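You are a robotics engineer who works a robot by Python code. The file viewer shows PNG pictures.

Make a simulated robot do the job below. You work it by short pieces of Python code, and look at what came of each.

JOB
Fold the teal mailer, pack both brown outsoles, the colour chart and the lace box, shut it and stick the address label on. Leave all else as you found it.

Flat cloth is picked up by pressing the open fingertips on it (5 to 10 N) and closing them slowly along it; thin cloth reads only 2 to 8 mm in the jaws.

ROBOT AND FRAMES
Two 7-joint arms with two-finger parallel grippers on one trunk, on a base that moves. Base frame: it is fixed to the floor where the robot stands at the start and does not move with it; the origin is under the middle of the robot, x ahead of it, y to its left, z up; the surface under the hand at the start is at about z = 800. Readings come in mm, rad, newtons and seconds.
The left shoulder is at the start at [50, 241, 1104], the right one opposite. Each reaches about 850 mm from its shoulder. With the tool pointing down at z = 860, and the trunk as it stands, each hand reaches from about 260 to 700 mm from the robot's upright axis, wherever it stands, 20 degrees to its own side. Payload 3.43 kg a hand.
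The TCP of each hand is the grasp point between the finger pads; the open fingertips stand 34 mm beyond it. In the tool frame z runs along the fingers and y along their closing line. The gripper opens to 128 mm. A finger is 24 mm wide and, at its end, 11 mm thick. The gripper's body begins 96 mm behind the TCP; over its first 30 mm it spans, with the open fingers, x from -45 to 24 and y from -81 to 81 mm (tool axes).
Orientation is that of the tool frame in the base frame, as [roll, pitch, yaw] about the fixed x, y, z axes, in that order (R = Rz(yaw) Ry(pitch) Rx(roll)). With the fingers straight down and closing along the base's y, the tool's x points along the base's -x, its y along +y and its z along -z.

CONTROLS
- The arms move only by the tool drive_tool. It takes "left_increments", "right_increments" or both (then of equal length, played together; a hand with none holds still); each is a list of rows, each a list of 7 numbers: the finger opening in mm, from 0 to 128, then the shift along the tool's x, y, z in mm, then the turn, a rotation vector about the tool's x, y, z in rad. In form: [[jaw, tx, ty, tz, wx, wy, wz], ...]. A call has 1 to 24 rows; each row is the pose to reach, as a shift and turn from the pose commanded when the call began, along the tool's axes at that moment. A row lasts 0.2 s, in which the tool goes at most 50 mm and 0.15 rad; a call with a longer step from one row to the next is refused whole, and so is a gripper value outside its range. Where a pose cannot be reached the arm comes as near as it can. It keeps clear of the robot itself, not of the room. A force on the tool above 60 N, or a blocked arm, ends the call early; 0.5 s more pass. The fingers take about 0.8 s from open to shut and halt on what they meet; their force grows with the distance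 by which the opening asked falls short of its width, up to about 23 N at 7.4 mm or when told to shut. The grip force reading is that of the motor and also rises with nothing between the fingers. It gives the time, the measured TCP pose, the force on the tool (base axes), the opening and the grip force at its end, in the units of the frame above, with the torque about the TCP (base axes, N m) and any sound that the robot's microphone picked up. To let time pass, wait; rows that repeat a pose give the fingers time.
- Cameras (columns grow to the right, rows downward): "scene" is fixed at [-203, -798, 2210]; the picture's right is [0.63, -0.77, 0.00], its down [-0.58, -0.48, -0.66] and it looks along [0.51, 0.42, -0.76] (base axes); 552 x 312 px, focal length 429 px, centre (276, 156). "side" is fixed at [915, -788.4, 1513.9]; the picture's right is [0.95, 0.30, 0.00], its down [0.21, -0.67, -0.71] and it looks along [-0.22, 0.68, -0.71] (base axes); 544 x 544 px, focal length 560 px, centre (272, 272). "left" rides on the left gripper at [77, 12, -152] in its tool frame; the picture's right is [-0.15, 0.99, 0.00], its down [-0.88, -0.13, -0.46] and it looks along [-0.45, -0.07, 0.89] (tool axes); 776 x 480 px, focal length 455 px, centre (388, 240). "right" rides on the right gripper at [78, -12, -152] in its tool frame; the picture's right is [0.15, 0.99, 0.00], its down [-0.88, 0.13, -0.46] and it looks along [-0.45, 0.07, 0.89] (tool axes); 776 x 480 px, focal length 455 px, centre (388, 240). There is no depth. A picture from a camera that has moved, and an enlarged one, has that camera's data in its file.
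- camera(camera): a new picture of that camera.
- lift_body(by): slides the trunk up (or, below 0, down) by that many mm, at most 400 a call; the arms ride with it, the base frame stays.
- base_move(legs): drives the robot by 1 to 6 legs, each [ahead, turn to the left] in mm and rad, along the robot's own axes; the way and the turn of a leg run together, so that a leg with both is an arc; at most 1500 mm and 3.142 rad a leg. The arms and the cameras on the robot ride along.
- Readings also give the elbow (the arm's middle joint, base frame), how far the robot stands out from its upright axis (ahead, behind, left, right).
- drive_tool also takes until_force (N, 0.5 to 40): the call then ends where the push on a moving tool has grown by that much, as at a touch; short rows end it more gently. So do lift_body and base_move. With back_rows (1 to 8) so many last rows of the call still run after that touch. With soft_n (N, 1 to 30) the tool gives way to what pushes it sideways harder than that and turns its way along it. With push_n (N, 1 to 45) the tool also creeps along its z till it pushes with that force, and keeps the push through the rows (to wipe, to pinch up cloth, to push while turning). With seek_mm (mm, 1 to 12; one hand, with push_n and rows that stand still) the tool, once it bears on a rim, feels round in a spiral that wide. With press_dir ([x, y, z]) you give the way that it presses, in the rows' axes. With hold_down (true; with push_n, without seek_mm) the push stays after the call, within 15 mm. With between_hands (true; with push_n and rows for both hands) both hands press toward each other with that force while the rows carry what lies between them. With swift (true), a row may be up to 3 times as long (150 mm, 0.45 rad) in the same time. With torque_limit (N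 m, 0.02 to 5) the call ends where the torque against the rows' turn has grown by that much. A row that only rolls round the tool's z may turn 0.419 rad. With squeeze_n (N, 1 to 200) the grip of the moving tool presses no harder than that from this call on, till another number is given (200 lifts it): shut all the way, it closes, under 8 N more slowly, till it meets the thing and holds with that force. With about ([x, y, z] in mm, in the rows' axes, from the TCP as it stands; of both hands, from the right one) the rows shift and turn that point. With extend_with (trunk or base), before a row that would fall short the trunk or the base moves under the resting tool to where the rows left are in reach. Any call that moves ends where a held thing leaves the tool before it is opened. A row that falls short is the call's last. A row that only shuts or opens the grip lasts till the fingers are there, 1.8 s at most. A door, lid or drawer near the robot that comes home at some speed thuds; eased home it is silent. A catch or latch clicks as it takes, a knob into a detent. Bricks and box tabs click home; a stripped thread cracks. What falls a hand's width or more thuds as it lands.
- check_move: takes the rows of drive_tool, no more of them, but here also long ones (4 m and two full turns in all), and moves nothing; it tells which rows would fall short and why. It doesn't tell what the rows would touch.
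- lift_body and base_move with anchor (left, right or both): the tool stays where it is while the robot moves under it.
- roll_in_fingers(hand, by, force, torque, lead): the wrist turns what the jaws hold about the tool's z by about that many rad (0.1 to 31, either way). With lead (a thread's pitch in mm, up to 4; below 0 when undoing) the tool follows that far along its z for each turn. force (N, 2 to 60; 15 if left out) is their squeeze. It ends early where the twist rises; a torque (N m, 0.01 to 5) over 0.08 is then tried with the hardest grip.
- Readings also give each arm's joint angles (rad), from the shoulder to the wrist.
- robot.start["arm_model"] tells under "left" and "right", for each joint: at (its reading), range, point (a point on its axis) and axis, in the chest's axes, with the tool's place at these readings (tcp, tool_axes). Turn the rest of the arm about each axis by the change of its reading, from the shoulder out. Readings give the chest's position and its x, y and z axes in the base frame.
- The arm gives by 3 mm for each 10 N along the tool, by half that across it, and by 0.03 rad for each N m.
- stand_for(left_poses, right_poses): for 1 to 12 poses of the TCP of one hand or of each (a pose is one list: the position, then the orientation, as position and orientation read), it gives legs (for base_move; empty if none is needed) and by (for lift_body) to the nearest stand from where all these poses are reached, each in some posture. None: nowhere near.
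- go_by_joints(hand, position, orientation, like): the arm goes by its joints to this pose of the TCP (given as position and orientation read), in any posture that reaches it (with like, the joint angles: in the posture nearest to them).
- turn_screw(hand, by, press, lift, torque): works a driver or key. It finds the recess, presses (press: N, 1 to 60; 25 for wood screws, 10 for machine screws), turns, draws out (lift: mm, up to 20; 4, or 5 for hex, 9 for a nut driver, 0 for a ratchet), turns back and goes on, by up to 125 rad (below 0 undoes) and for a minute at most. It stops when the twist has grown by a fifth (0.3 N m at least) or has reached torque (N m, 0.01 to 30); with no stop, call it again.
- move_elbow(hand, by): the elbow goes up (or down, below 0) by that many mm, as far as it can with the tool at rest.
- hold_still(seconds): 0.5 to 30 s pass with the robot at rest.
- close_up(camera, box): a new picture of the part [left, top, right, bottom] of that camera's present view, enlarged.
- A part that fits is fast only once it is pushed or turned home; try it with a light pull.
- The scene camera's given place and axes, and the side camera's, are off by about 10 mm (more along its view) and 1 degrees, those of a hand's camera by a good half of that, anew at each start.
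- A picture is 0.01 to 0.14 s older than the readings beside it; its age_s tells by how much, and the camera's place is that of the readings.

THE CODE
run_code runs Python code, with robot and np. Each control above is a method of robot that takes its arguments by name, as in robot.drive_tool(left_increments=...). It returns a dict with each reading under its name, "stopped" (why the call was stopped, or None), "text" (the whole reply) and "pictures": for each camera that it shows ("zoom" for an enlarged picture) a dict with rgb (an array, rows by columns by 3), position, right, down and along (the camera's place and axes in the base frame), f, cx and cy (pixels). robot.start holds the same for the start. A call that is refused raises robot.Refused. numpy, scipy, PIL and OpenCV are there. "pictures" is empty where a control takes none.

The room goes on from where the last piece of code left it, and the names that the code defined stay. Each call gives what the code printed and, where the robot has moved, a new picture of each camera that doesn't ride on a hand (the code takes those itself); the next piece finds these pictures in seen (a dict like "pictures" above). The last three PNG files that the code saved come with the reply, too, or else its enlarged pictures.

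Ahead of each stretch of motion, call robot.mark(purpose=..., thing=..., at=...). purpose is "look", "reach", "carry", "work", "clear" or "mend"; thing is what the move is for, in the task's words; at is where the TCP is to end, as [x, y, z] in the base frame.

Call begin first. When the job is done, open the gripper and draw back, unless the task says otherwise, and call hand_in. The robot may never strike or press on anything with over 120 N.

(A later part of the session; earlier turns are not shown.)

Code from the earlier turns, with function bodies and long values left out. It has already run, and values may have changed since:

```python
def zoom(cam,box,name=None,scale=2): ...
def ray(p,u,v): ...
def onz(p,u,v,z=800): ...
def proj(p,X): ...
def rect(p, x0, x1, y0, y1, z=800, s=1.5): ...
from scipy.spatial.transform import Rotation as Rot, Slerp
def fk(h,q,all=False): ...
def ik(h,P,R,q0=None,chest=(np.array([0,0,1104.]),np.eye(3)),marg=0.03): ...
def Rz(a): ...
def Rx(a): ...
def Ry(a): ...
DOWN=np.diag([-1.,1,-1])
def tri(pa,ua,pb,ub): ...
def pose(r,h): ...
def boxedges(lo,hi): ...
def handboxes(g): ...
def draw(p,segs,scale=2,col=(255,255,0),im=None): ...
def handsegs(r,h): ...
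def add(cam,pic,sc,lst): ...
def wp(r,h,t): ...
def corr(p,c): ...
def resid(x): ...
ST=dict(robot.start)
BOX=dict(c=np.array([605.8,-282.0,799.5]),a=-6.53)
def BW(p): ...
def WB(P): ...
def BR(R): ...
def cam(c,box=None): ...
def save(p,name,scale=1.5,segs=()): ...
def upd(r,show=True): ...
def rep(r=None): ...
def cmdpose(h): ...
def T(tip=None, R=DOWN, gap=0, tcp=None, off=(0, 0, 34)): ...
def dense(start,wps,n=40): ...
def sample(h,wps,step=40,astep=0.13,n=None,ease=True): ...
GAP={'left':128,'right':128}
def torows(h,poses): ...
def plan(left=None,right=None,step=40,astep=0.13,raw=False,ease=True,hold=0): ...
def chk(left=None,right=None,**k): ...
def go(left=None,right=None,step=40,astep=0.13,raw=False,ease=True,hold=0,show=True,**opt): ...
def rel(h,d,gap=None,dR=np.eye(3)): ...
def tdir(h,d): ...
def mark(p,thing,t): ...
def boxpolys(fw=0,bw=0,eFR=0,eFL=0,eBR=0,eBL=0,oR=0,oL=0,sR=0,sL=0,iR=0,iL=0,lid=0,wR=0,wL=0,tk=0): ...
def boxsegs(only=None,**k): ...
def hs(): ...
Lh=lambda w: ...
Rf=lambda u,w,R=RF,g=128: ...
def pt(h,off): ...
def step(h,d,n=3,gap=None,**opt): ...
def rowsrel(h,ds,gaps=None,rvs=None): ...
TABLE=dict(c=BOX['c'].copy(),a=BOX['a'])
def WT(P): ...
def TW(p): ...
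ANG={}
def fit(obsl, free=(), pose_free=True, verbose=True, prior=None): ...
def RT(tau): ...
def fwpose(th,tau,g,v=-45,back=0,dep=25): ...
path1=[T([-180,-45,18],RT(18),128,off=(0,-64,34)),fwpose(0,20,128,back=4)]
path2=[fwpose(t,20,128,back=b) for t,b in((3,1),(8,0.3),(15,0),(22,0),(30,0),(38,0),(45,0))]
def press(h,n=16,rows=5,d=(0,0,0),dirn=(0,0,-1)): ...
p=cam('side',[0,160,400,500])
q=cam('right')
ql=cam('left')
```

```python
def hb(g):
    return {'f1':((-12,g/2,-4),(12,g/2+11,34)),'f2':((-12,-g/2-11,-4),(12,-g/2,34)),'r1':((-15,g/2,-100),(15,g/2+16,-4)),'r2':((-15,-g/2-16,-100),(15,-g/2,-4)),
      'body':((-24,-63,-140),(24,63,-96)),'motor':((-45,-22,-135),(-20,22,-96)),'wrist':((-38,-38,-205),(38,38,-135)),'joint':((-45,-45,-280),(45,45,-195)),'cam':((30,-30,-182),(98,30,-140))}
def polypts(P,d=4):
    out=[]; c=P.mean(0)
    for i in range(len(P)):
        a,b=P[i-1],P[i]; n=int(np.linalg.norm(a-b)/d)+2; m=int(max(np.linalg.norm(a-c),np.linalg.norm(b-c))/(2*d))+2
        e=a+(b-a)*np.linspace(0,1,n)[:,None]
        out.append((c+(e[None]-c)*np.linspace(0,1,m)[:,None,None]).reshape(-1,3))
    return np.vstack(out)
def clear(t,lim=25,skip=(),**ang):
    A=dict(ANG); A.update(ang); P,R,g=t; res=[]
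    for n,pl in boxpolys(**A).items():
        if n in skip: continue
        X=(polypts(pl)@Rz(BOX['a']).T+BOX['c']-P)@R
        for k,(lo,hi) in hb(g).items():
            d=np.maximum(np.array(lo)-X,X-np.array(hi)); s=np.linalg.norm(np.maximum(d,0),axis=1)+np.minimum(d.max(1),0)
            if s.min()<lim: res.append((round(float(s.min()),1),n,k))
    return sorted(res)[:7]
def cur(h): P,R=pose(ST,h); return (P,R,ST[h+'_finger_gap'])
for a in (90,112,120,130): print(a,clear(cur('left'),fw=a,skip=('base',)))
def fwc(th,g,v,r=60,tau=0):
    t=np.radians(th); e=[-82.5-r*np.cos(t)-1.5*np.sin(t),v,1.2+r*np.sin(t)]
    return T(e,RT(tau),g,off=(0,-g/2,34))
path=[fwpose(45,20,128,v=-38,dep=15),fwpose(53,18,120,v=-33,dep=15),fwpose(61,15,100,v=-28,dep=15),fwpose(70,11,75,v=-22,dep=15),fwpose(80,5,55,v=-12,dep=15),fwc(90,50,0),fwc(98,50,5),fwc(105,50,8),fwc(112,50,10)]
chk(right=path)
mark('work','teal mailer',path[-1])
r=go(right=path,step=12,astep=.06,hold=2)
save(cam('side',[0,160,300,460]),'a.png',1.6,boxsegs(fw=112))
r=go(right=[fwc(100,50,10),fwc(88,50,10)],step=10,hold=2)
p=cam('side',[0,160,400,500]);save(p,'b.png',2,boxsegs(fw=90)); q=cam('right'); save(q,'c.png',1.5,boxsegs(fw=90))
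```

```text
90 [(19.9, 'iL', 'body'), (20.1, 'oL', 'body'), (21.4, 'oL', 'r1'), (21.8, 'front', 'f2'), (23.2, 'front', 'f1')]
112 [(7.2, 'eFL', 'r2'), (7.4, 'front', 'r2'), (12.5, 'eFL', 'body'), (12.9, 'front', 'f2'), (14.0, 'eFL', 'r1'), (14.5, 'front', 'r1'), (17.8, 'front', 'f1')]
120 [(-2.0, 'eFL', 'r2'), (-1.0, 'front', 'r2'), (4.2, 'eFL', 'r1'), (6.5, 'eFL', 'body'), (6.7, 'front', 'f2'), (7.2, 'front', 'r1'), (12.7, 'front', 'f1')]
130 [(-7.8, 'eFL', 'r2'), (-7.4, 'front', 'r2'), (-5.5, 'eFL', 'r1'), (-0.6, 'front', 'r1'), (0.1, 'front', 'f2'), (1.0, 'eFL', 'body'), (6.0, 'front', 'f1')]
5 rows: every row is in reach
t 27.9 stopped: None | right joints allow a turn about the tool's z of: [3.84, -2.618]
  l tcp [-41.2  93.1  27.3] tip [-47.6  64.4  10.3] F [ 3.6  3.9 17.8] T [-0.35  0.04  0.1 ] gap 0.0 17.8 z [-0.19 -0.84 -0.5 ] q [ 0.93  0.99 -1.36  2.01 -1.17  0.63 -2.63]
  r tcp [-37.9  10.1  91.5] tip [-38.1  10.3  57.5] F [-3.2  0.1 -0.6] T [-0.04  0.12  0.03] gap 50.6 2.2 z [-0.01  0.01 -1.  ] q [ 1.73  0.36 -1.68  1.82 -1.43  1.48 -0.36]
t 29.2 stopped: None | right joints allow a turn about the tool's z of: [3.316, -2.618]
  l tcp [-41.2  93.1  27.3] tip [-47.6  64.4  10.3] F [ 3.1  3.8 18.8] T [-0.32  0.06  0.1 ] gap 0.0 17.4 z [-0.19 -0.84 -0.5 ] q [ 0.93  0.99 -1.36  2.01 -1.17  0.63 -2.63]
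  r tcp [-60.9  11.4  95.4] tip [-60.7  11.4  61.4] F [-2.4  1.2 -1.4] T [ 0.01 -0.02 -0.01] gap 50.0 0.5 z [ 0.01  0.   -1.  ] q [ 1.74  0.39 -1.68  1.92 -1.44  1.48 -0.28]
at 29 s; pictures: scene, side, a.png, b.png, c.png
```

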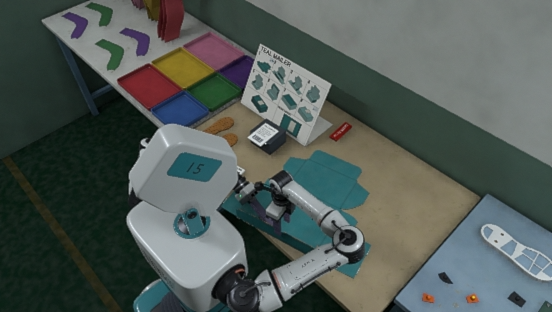

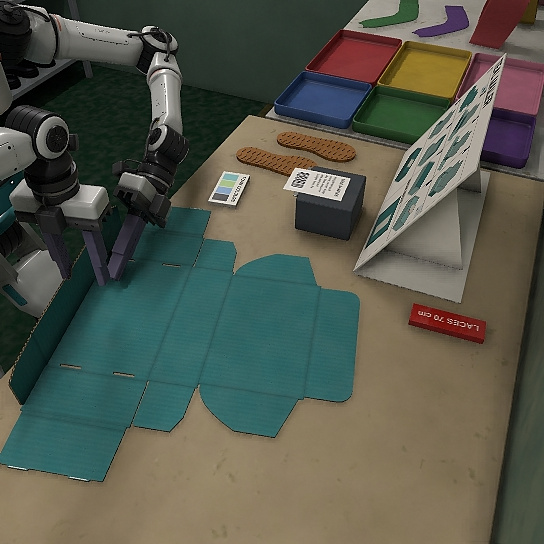

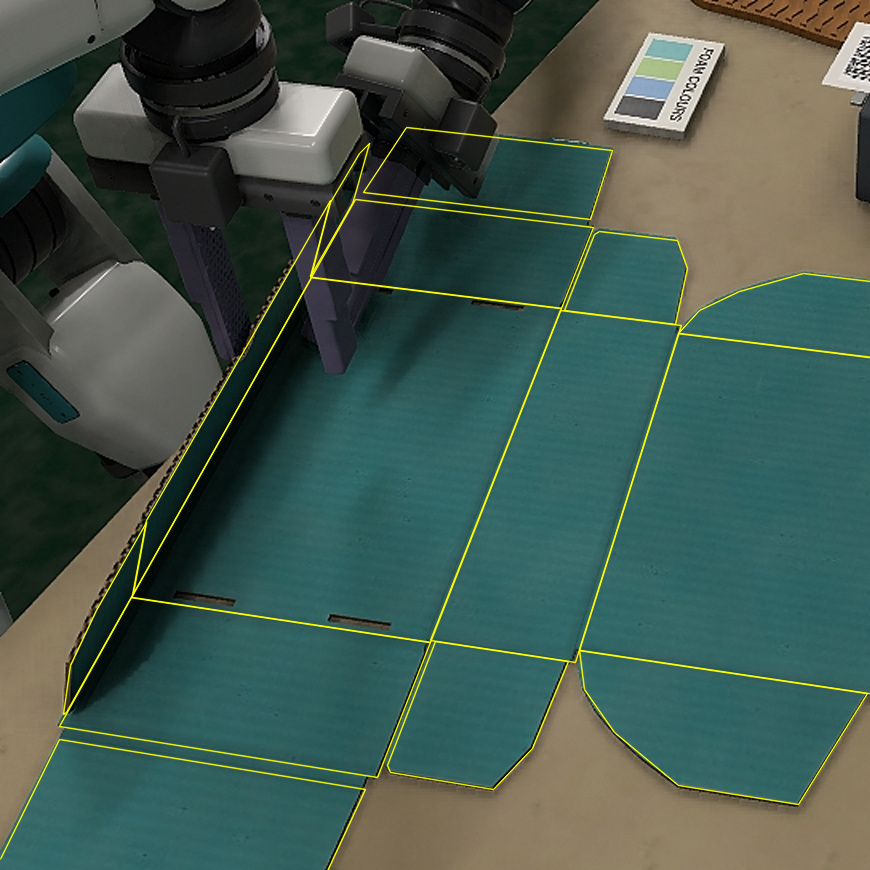

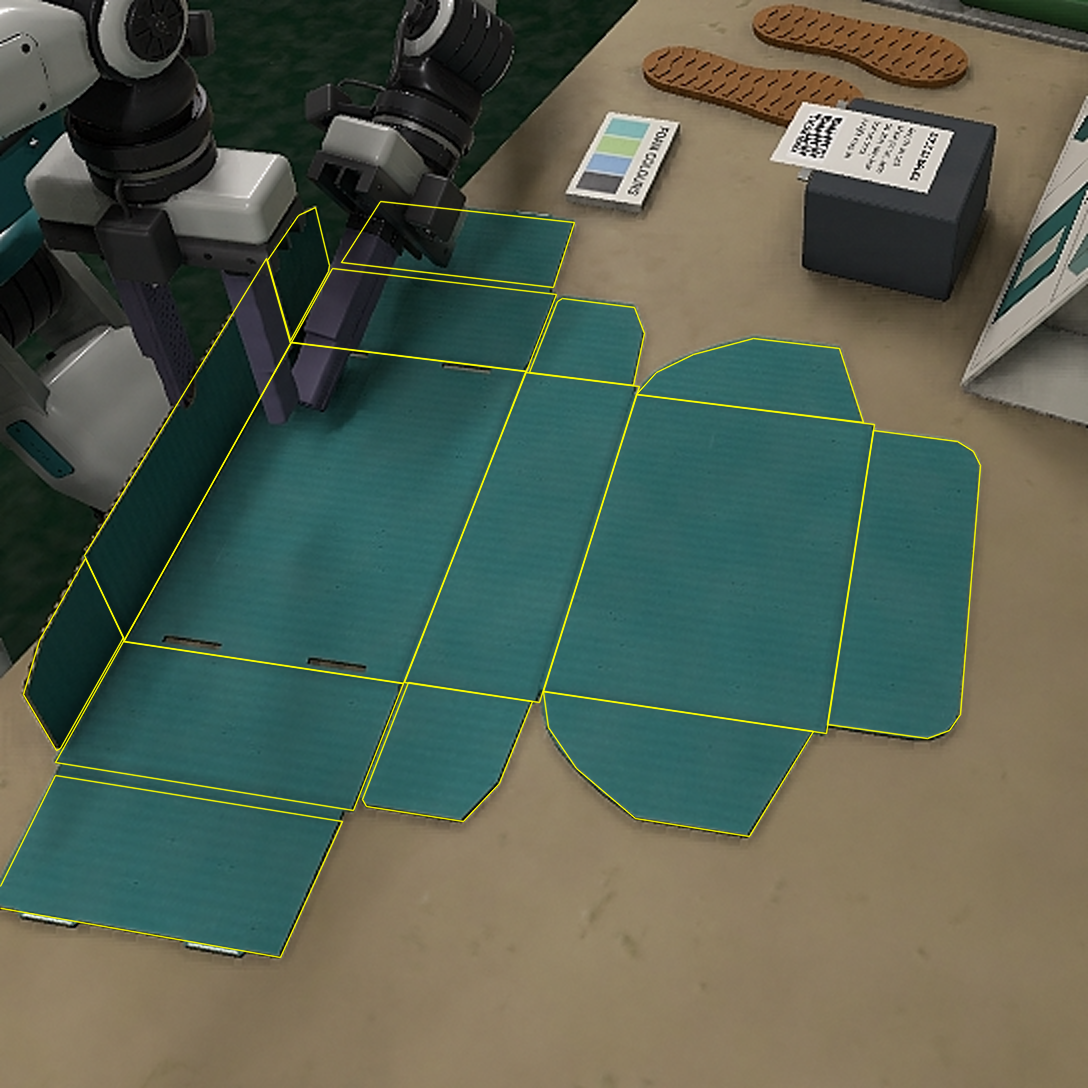

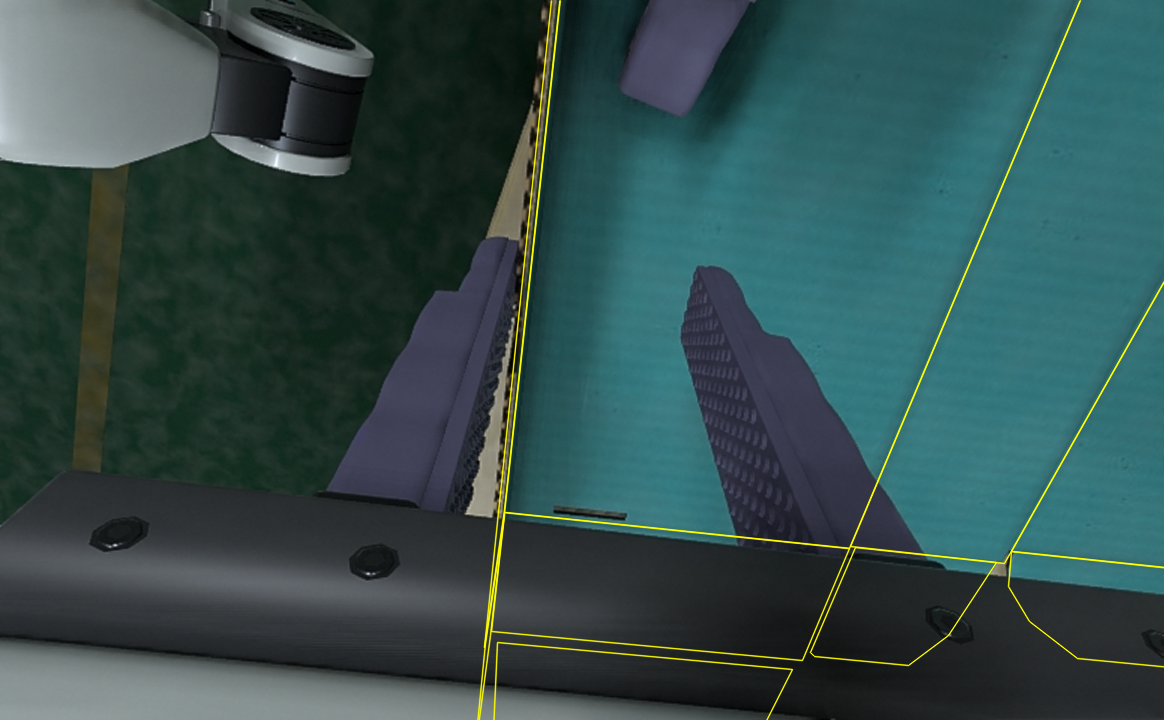

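```python
for s in (1,2,2):
    r=upd(robot.hold_still(seconds=s))
print(r['text'])
```

```text
t 30.2 stopped: None | 
  l tcp [-41.2  93.1  27.3] tip [-47.6  64.4  10.3] F [ 3.9  3.4 17.5] T [-0.3   0.07  0.06] gap 0.0 17.6 z [-0.19 -0.84 -0.5 ] q [ 0.93  0.99 -1.36  2.01 -1.17  0.63 -2.63]
  r tcp [-61.   11.1  95.7] tip [-60.7  11.1  61.7] F [-1.7  1.2 -0.5] T [ 0.04 -0.01 -0.01] gap 50.0 0.6 z [ 0.01  0.   -1.  ] q [ 1.74  0.39 -1.68  1.92 -1.44  1.48 -0.28]
t 32.2 stopped: None | 
  l tcp [-41.3  93.   27.3] tip [-47.6  64.3  10.3] F [ 3.1  3.7 17.9] T [-0.37  0.02  0.06] gap 0.0 18.0 z [-0.19 -0.84 -0.5 ] q [ 0.93  0.99 -1.36  2.01 -1.17  0.63 -2.63]
  r tcp [-61.   11.1  95.7] tip [-60.7  11.1  61.7] F [-1.3  1.  -0.8] T [-0.03  0.04 -0.01] gap 50.0 1.0 z [ 0.01  0.   -1.  ] q [ 1.74  0.39 -1.68  1.92 -1.44  1.48 -0.28]
t 34.2 stopped: None | 
  l tcp [-41.3  93.   27.3] tip [-47.6  64.3  10.3] F [ 3.5  2.8 18.5] T [-0.34  0.02  0.07] gap 0.0 17.6 z [-0.19 -0.84 -0.5 ] q [ 0.93  0.99 -1.36  2.01 -1.17  0.63 -2.63]
  r tcp [-61.   11.   95.7] tip [-60.8  11.   61.7] F [-2.2  0.9 -0.3] T [-0.02  0.01  0.02] gap 50.0 0.7 z [ 0.01  0.   -1.  ] q [ 1.74  0.39 -1.68  1.92 -1.44  1.48 -0.28]
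clock: 34.2
left_position: [441.9, -183.5, 827.3]
left_orientation: [-2.096, 0.02, 3.045]
left_ft_force: [3.1, 3.2, 18.5]
left_mean force: [2.74, 3.68, 18.24]
left_still pressing with: 18
left_ft_torque: [-0.34, -0.02, 0.07]
left_finger_gap: 0.0
left_finger_force: 17.6
left_joint angles: [0.93, 0.986, -1.356, 2.009, -1.171, 0.63, -2.628]
left_elbow: [312.8, 277.3, 999.3]
right_position: [433.1, -267.4, 895.7]
right_orientation: [3.134, -0.001, 1.697]
right_ft_force: [-2.3, 0.6, -0.3]
right_mean force: [-1.76, 0.69, -0.72]
right_ft_torque: [-0.02, 0.01, 0.02]
right_finger_gap: 50.0
right_finger_force: 0.7
right_joint angles: [1.744, 0.386, -1.676, 1.918, -1.438, 1.475, -0.281]
right_elbow: [368.2, -556.2, 1155.1]
trunk travel left (down, up): [-276.0, 125.0]
robot x, y, heading: [65.3, -188.4, -0.1]
stands out: [445.0, 280.0, 554.0, 395.0]
chest position: [61.5, -186.3, 1106.5]
chest axes: [[0.9949, -0.1013, 0.0011], [0.1013, 0.9949, -0.0003], [-0.001, 0.0004, 1.0]]
at 34 s; pictures: scene, side
```

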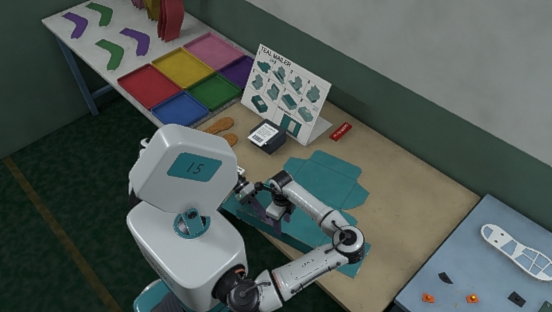

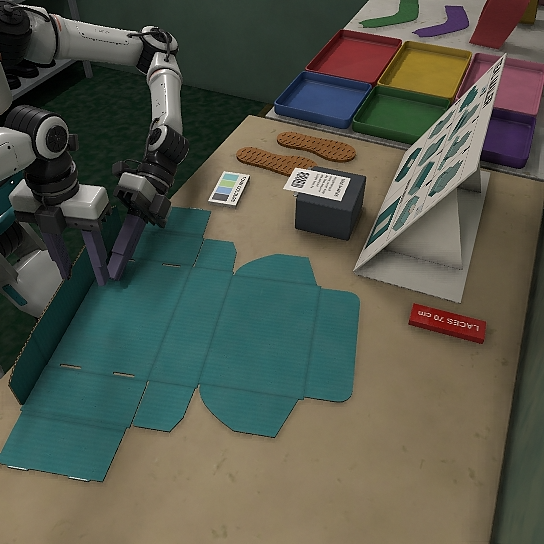

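```python
t=T([-130,11,46],RT(0),80,off=(0,-40,34))
mark('look','teal mailer',t)
r=go(right=[T([-105,11,58],RT(0),62,off=(0,-31,34)),t],step=15,hold=2)
print([l for l in r['text'].split('\n') if 'mean' in l])
p=cam('side',[0,160,300,460]);save(p,'b.png',2,boxsegs(['front','eFL','eFR'],fw=60)); q=cam('right'); save(q,'c.png',1.5,boxsegs(['front'],fw=60))
```

```text
t 36.5 stopped: None | right joints allow a turn about the tool's z of: [3.84, -2.793]
  l tcp [-41.4  92.9  27.3] tip [-47.9  64.2  10.2] F [ 3.5  4.  18.9] T [-0.35  0.04  0.07] gap 0.0 17.5 z [-0.19 -0.84 -0.5 ] q [ 0.93  0.99 -1.36  2.01 -1.17  0.63 -2.63]
  r tcp [-88.4  10.1  77.4] tip [-88.2  10.   43.4] F [-0.4  0.1 -1.2] T [-0.   -0.03  0.  ] gap 80.3 0.2 z [ 0.01 -0.   -1.  ] q [ 1.72  0.41 -1.7   2.03 -1.48  1.45 -0.2 ]
['left_mean force: [2.76, 3.97, 18.56]', 'right_mean force: [-0.03, 0.11, -0.13]']
at 36 s; pictures: scene, side, b.png, c.png
```

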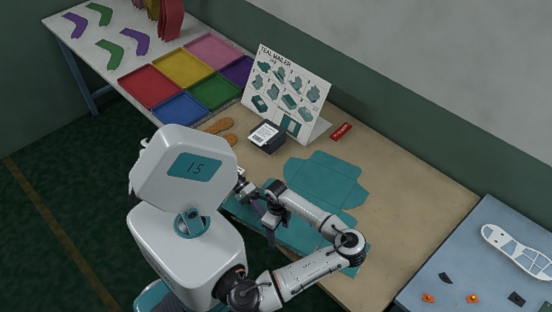

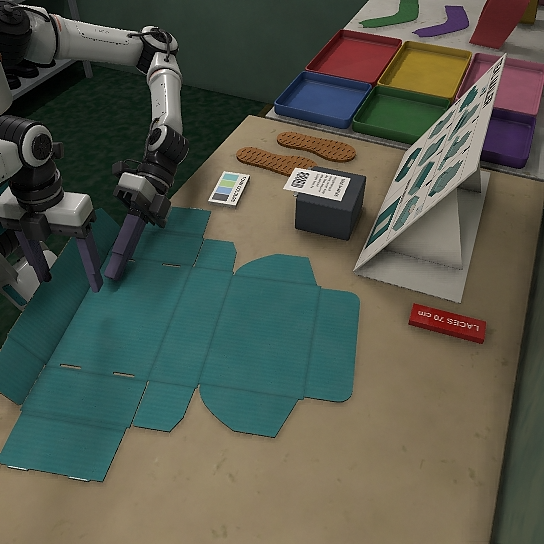

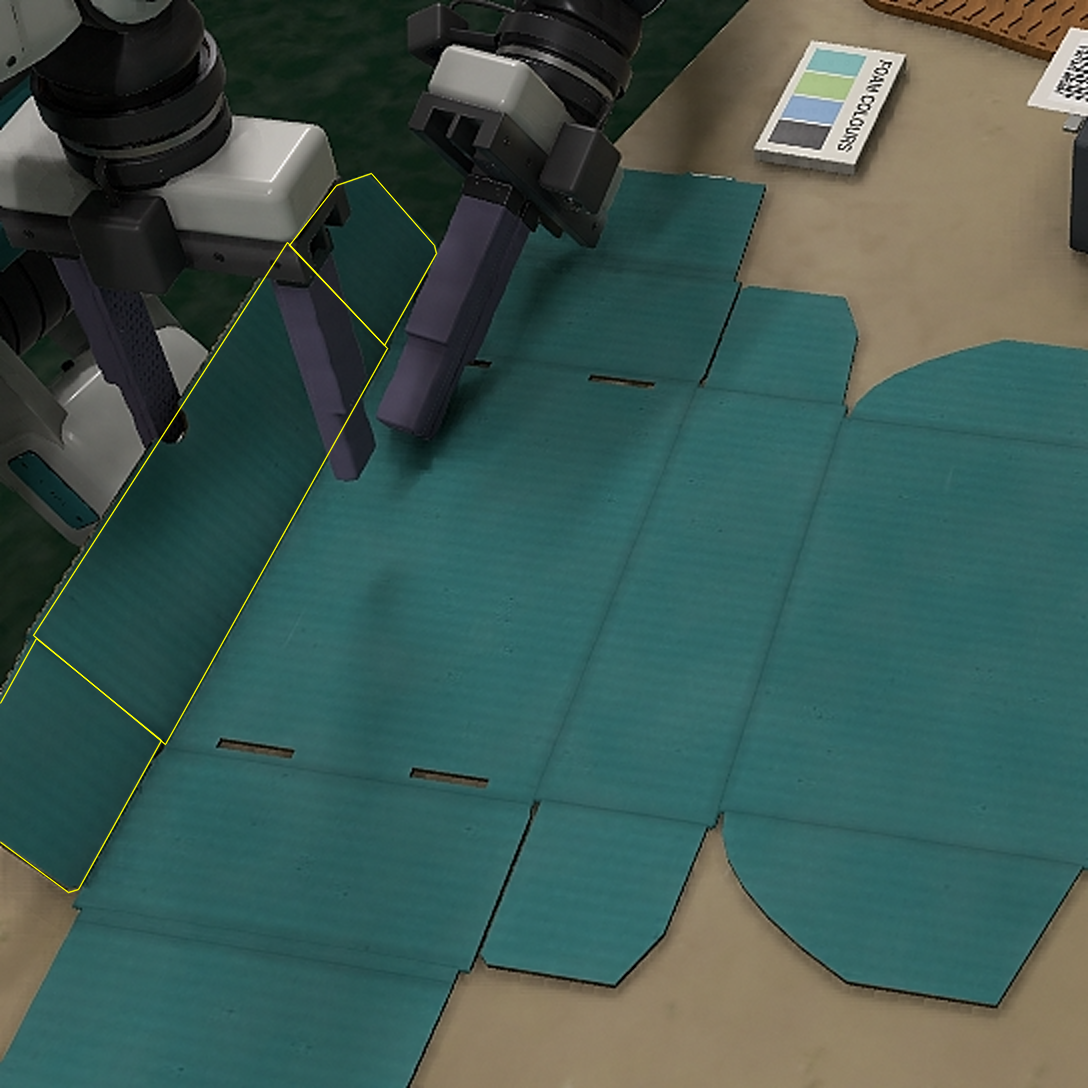

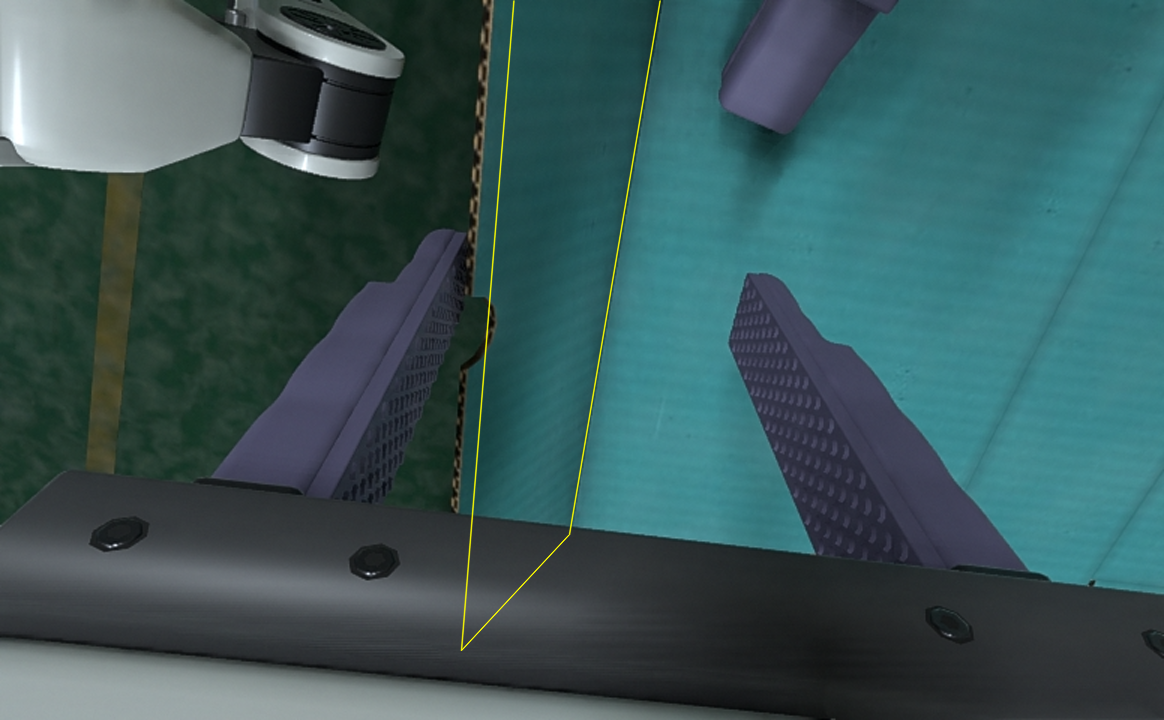

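```python
ANG['fw']=56
Pl,Rl=pose(ST,'left'); RlB=Rz(BOX['a']).T@Rl
Lh2=lambda u,v,w:T([u,v,w],RlB,0,off=(0,11,34))
for a in (120,146,170): print(a,clear(Lh2(32,62,1.5),fw=a,skip=('base','oL','iL')),clear(fwc(a,80,10),fw=a,skip=('base',)))
mark('reach','teal mailer',Lh2(32,62,1.5))
r=go(left=[Lh2(-44,70,12),Lh2(25,63,12),Lh2(32,62,4)],step=25)
mark('work','teal mailer',Lh2(32,62,1.5))
r=press('left',20,rows=5,d=(0,0,-2))
path=[T([-108,10,56],RT(0),80,off=(0,-40,34))]+[fwc(a,80,10) for a in (90,100,110,120,130,138,146)]
chk(right=path)
mark('work','teal mailer',path[-1])
r=go(right=path,step=14,hold=3)
print([l for l in r['text'].split('\n') if 'mean' in l])
save(cam('side',[0,160,300,460]),'a.png',1.6,boxsegs(fw=146))
```

```text
120 [(20.9, 'eBL', 'body')] [(1.2, 'front', 'f2')]
146 [(20.9, 'eBL', 'body')] [(0.6, 'front', 'f2')]
170 [(20.9, 'eBL', 'body')] [(-0.0, 'front', 'f2'), (18.2, 'back', 'f1')]
t 37.9 stopped: None | left joints allow a turn about the tool's z of: [0.349, -6.283]
  l tcp [33.1 86.5 28.8] tip [26.2 58.1 11.4] F [-3.5  0.7  9.3] T [-0.16  0.14 -0.08] gap 0.0 18.0 z [-0.2  -0.83 -0.51] q [ 0.97  0.85 -1.26  1.7  -1.04  0.83 -2.76]
  r tcp [-87.9  10.2  78.3] tip [-87.8  10.1  44.3] F [0.2 0.7 1. ] T [-0.01 -0.04 -0.03] gap 80.3 0.0 z [ 0.01 -0.   -1.  ] q [ 1.72  0.41 -1.7   2.03 -1.48  1.45 -0.2 ]
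t 39.1 stopped: None | left joints allow a turn about the tool's z of: [0.175, -6.283]
  l tcp [32.9 86.7 27.2] tip [25.9 58.  10.3] F [-5.9  3.8 19.2] T [-0.34  0.27 -0.14] gap 0.0 17.5 z [-0.2  -0.84 -0.5 ] q [ 0.95  0.85 -1.25  1.69 -1.03  0.83 -2.79]
  r tcp [-88.4  10.4  78.3] tip [-88.3  10.2  44.3] F [ 0.3 -0.3  1.5] T [ 0.03 -0.02 -0.01] gap 80.3 0.0 z [ 0.01 -0.   -1.  ] q [ 1.72  0.41 -1.7   2.03 -1.48  1.45 -0.2 ]
4 rows: every row is in reach
t 41.6 stopped: None | right joints allow a turn about the tool's z of: [3.491, -2.443]
  l tcp [33.1 88.9 27.3] tip [26.3 60.2 10.3] F [-4.4  3.8 20.8] T [-0.33  0.23 -0.09] gap 0.0 17.8 z [-0.2  -0.84 -0.5 ] q [ 0.95  0.85 -1.25  1.69 -1.03  0.83 -2.79]
  r tcp [ 5.7  9.7 71.6] tip [ 5.2  9.7 37.6] F [-7.  -1.6  7.5] T [-0.09  0.5  -0.03] gap 81.3 2.5 z [-0.02 -0.   -1.  ] q [ 1.67  0.29 -1.7   1.61 -1.46  1.48 -0.5 ]
['left_mean force: [-3.74, 3.42, 19.1]', 'right_mean force: [-6.17, -1.84, 8.36]']
at 42 s; pictures: scene, side, a.png
```

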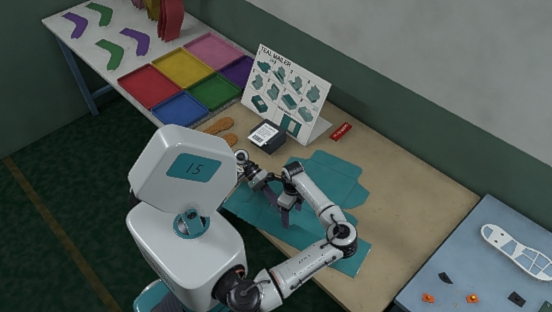

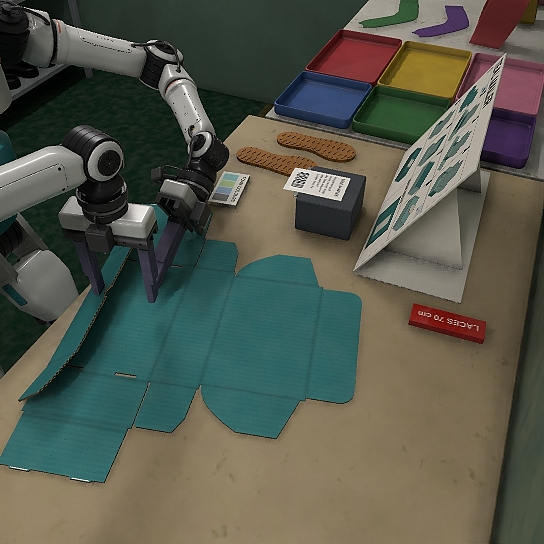

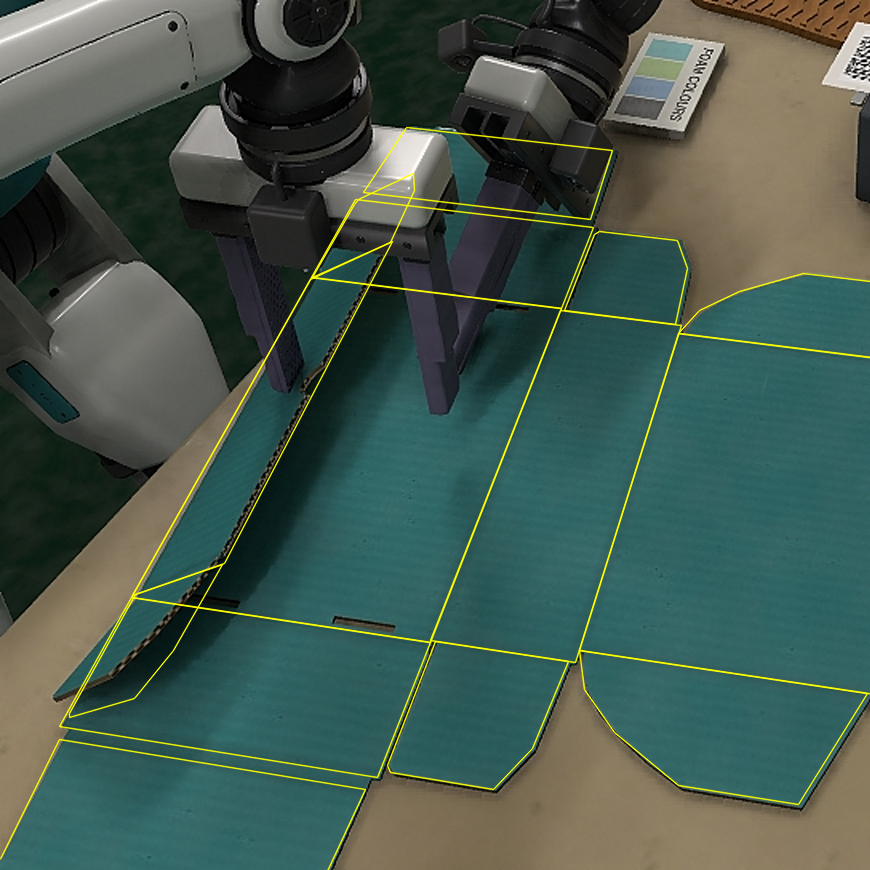

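```python
save(cam('side',[0,300,150,450]),'a.png',1.6)
path=[fwc(a,80,10) for a in (135,120,105,90)]+[T([-114,10,52],RT(0),80,off=(0,-40,34))]
mark('work','teal mailer',path[-1])
r=go(right=path,step=18,hold=2)
print([l for l in r['text'].split('\n') if 'mean' in l])
p=cam('side',[0,160,300,460]);save(p,'b.png',2,boxsegs(['front','eFL','eFR'],fw=80)); q=cam('right'); save(q,'c.png',1.5,boxsegs(['front'],fw=80))
```

```text
t 43.6 stopped: None | right joints allow a turn about the tool's z of: [3.84, -2.618]
  l tcp [33.3 88.9 27.2] tip [26.5 60.2 10.3] F [-4.5  4.3 20.8] T [-0.38  0.23 -0.13] gap 0.0 17.8 z [-0.2  -0.84 -0.5 ] q [ 0.95  0.85 -1.25  1.69 -1.03  0.83 -2.79]
  r tcp [-73.5  10.7  83.6] tip [-73.   10.9  49.6] F [0. 0. 0.] T [-0.01  0.01  0.01] gap 80.2 0.2 z [ 0.01  0.01 -1.  ] q [ 1.73  0.4  -1.69  1.98 -1.47  1.45 -0.24]
['left_mean force: [-4.88, 4.12, 20.43]', 'right_mean force: [-0.35, -0.01, 0.1]']
at 44 s; pictures: scene, side, a.png, b.png, c.png
```

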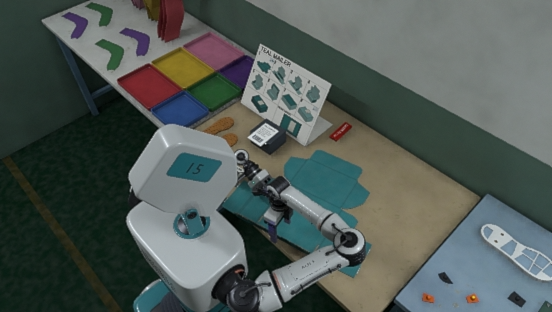

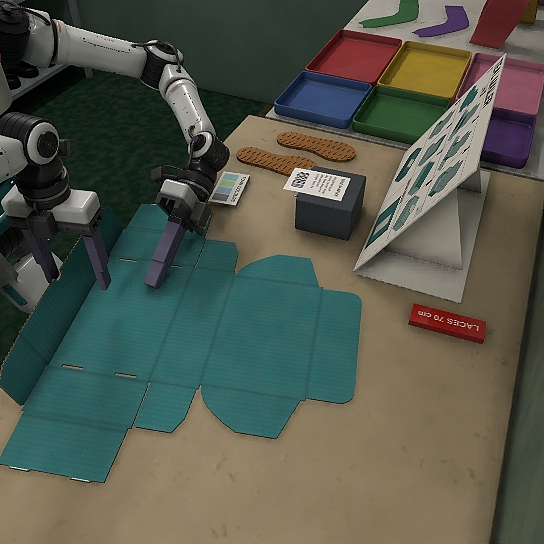

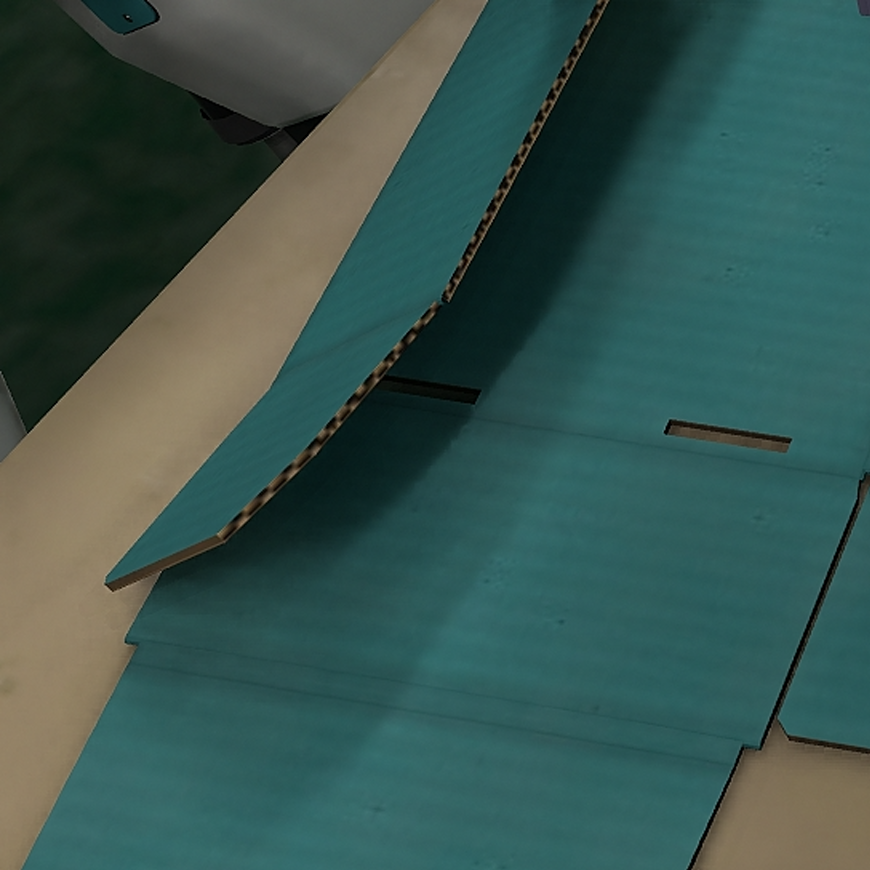

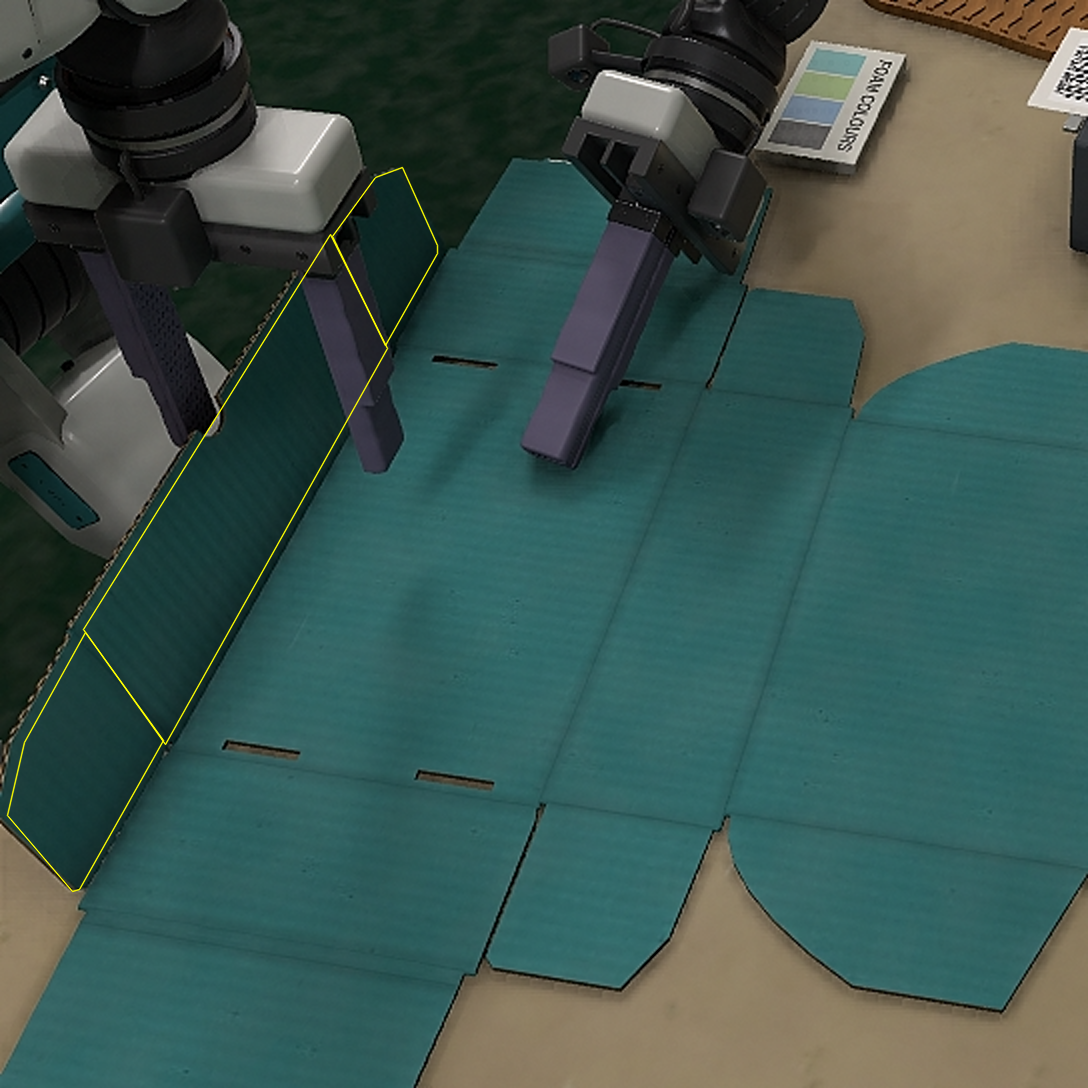

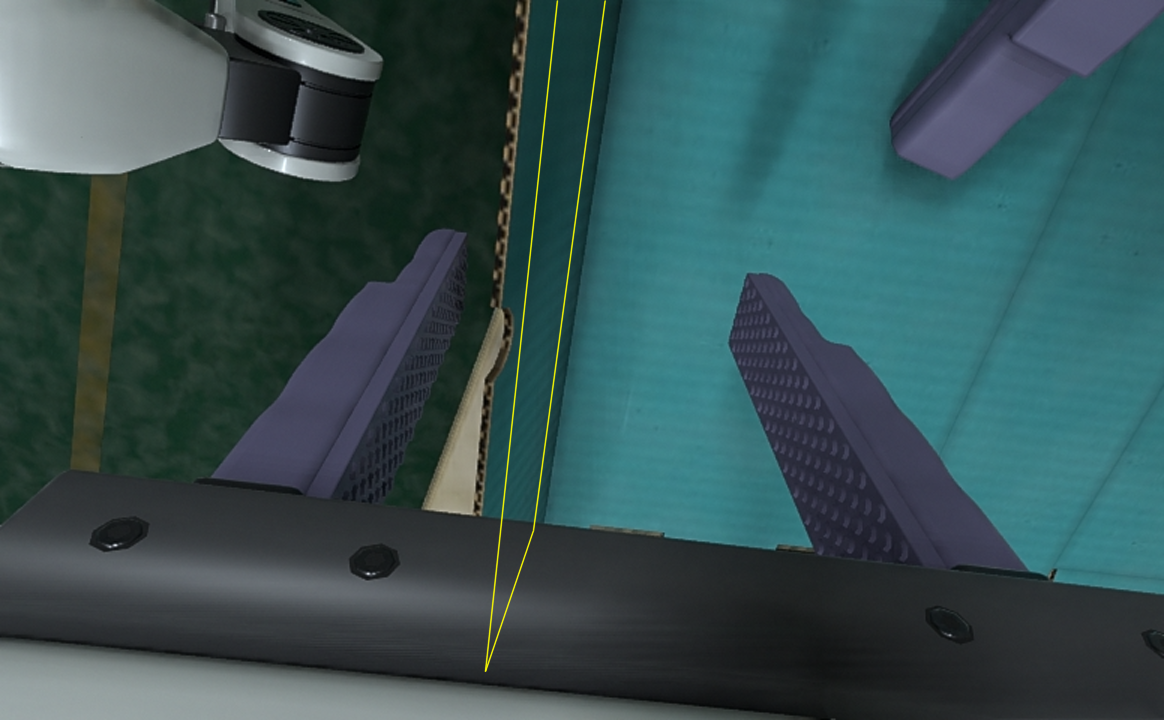

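```python
ANG['fw']=73
fit([(p,2,[((621,988),'eBR',3),((1002,1010),'wR',4),((852,986),'wR',3),((1014,343),'wL',3),((852,300),'eBL',3),((540,803),'base',1),((513,159),'iL',1),((79,908),'oR',1),((467,974),'oR',2),((404,168),'eFL',3),((76,627),'front',1)]),(q,1.5,[((492,383),'front',(1,2,0.455)),((502,308),'front',(1,2,0.545))])],free=['fw'])
def RL(lean,tilt=0,yaw=0): return Rz(yaw)@Ry(-tilt)@Rx(-lean)@Rz(90)@DOWN
def RR(lean,tilt=0,yaw=0): return Rz(yaw)@Ry(-tilt)@Rx(lean)@Rz(-90)@DOWN
for lean,u,v in((68,-15,85),(68,-20,90),(70,-20,80),(72,-20,75)):
    t=T([u,v,1.5],RL(lean),0,off=(-12,0,34))
    print(lean,u,v,[clear(t,15,skip=('base',),bw=a)[:4] for a in (90,140)])
def Rback(th,r=62,lean=72,v=-88,yaw=0):
    t=np.radians(th); n=np.array([np.sin(t),0,-np.cos(t)]); e=np.array([82.5+r*np.cos(t),v,1.2+r*np.sin(t)])+1.5*n
    R=RR(lean,0,yaw); cs=np.array([[x,y,34] for x in(-12,12) for y in(-11,11)],float); c=cs[np.argmin((cs@R.T)@n)]
    return T(e,R,0,off=c)
for a in (30,45,60,75,90,110,125,140): print(a,clear(Rback(a),12,bw=a))
```

```text
box [ 497.54 -269.39  800.  ] 7.13 table frame [-108.99    0.21    0.  ] 13.66 {'fw': 74.1} res 2.6 0.94
68 -15 85 [[(12.4, 'oL', 'r1'), (12.4, 'oL', 'r2')], [(7.9, 'wL', 'r2'), (8.4, 'eBL', 'body'), (12.4, 'oL', 'r1'), (12.4, 'oL', 'r2')]]
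68 -20 90 [[(11.5, 'oL', 'r1'), (11.5, 'oL', 'r2'), (13.5, 'oL', 'f1'), (13.5, 'oL', 'f2')], [(11.1, 'wL', 'r2'), (11.5, 'oL', 'r1'), (11.5, 'oL', 'r2'), (13.1, 'eBL', 'body')]]
70 -20 80 [[(10.0, 'eFL', 'body'), (12.7, 'oL', 'r1'), (12.7, 'oL', 'r2'), (13.5, 'iL', 'motor')], [(3.5, 'eBL', 'body'), (10.0, 'eFL', 'body'), (10.9, 'wL', 'r2'), (12.7, 'oL', 'r1')]]
72 -20 75 [[(7.5, 'eFL', 'body'), (9.3, 'iL', 'motor'), (9.7, 'oL', 'motor'), (12.8, 'oL', 'r1')], [(-1.4, 'eBL', 'body'), (7.5, 'eFL', 'body'), (9.3, 'iL', 'motor'), (9.7, 'oL', 'motor')]]
30 [(-7.8, 'eBR', 'r2'), (-6.0, 'wR', 'r1'), (-4.4, 'back', 'f2'), (-1.9, 'eBR', 'f2'), (-1.3, 'back', 'f1'), (-0.6, 'wR', 'f1'), (-0.2, 'lid', 'f1')]
45 [(-8.0, 'eBR', 'r2'), (-3.1, 'back', 'f2'), (-1.5, 'eBR', 'f2'), (-1.5, 'wR', 'r1'), (-0.8, 'back', 'r2'), (0.9, 'wR', 'r2'), (1.1, 'back', 'r1')]
60 [(-8.0, 'eBR', 'r2'), (-1.7, 'back', 'f2'), (-0.7, 'eBR', 'f2'), (-0.6, 'back', 'r2'), (1.8, 'wR', 'r2'), (1.9, 'wR', 'r1'), (4.5, 'back', 'r1')]
75 [(-6.3, 'eBR', 'r2'), (-0.7, 'back', 'r2'), (-0.5, 'back', 'f2'), (-0.5, 'eBR', 'f2'), (3.2, 'wR', 'r2'), (5.8, 'lid', 'f2'), (5.8, 'wR', 'f2')]
90 [(-3.5, 'eBR', 'r2'), (-0.7, 'back', 'r2'), (1.5, 'back', 'f2'), (1.5, 'eBR', 'f2'), (3.4, 'wR', 'r2'), (6.0, 'lid', 'r2'), (6.2, 'lid', 'f2')]
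110 [(0.2, 'eBR', 'r2'), (0.4, 'back', 'r2'), (1.8, 'back', 'f2'), (2.7, 'wR', 'r2'), (5.5, 'eBR', 'f2'), (5.5, 'lid', 'r2'), (6.7, 'lid', 'f2')]
125 [(1.7, 'back', 'f2'), (2.8, 'eBR', 'r2'), (2.9, 'back', 'r2'), (6.4, 'wR', 'r2'), (8.2, 'eBR', 'f2'), (8.2, 'lid', 'r2'), (10.1, 'lid', 'f2')]
140 [(1.7, 'back', 'f2'), (5.1, 'back', 'r2'), (5.2, 'eBR', 'r2'), (8.4, 'back', 'f1'), (9.6, 'wR', 'r2'), (10.1, 'eBR', 'f2'), (10.7, 'lid', 'r2')]
at 44 s; pictures: none, as the robot has not moved
```

```python
def wallpt(r,v,a=None):
    a=np.radians(ANG['fw'] if a is None else a); return np.array([-82.5-r*np.cos(a)-.75*np.sin(a),v,1.2+r*np.sin(a)])
Rg=RL(33,16)
def TT(tip,R,gap,off=(0,0,34)):
    Rw=Rz(TABLE['a'])@R; return (TW(tip)-Rw@np.array(off,float),Rw,gap)
mid=Slerp([0,1],Rot.from_matrix([RlB,Rg]))(0.3).as_matrix()
Lp=[T([10,70,45],mid,12),T(wallpt(98,95),Rg,40),T(wallpt(30,50),Rg,30)]
Rp=[rel('right',[0,-15,55],gap=60),TT([-110,-170,130],RR(35),10),TT([-10,-330,90],RR(72,0,6),0)]
chk(left=Lp,right=Rp)
pl=plan(left=Lp,right=Rp)
for l,r_ in zip(pl['left'],pl['right']): print(WB(l[0]).round(0),WB(r_[0]).round(0),clear(l,8)[:2],clear(r_,8)[:2])
```

```text
16 rows: left hand would fall short: row 11, 12, 13, 14 (row 11: joint 4 at its end (1 is at the shoulder); short by 17.0 mm and 0.122 rad; another posture of the arm reaches the last pose; with extend_with the robot looks for a place from which the rows are in reach)
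right hand would fall short: row 15, 16 (row 15: joint 6 at its end (1 is at the shoulder); short by 17.0 mm and 0.052 rad; no clear posture reaches the last pose from here; it does with the base 100.0 mm ahead and 0.0 to the left and the trunk moved by -150.0; it does with the tool turned by [0.0, -0.157, -0.489] rad about the base axes; with extend_with the robot looks for a place from which the rows are in reach)
[27. 88. 30.] [-76.   4. 103.] [(1.1, 'base', 'f1')] []
[22. 91. 40.] [-76.  -4. 133.] [] []
[17. 94. 51.] [-72. -28. 141.] [] []
[11. 97. 61.] [-68. -55. 144.] [] []
[ -0. 100.  69.] [-63. -83. 147.] [] []
[-15. 101.  75.] [ -58. -110.  150.] [] []
[-29. 103.  82.] [ -54. -138.  153.] [] []
[-43. 105.  88.] [ -49. -166.  156.] [] []
[-57. 106.  95.] [ -43. -194.  155.] [] []
[-71. 108. 101.] [ -34. -222.  147.] [] []
[-85. 110. 108.] [ -25. -250.  138.] [(-0.1, 'front', 'f1')] []
[-99. 111. 114.] [ -16. -279.  130.] [(2.3, 'front', 'f1')] []
[-113.  113.  121.] [  -8. -307.  121.] [] []
[-112.   99.  102.] [   1. -335.  113.] [] []
[-103.   78.   71.] [  10. -364.  104.] [] []
[-99.  69.  57.] [  14. -376.  101.] [] []
at 44 s; pictures: scene, side
```

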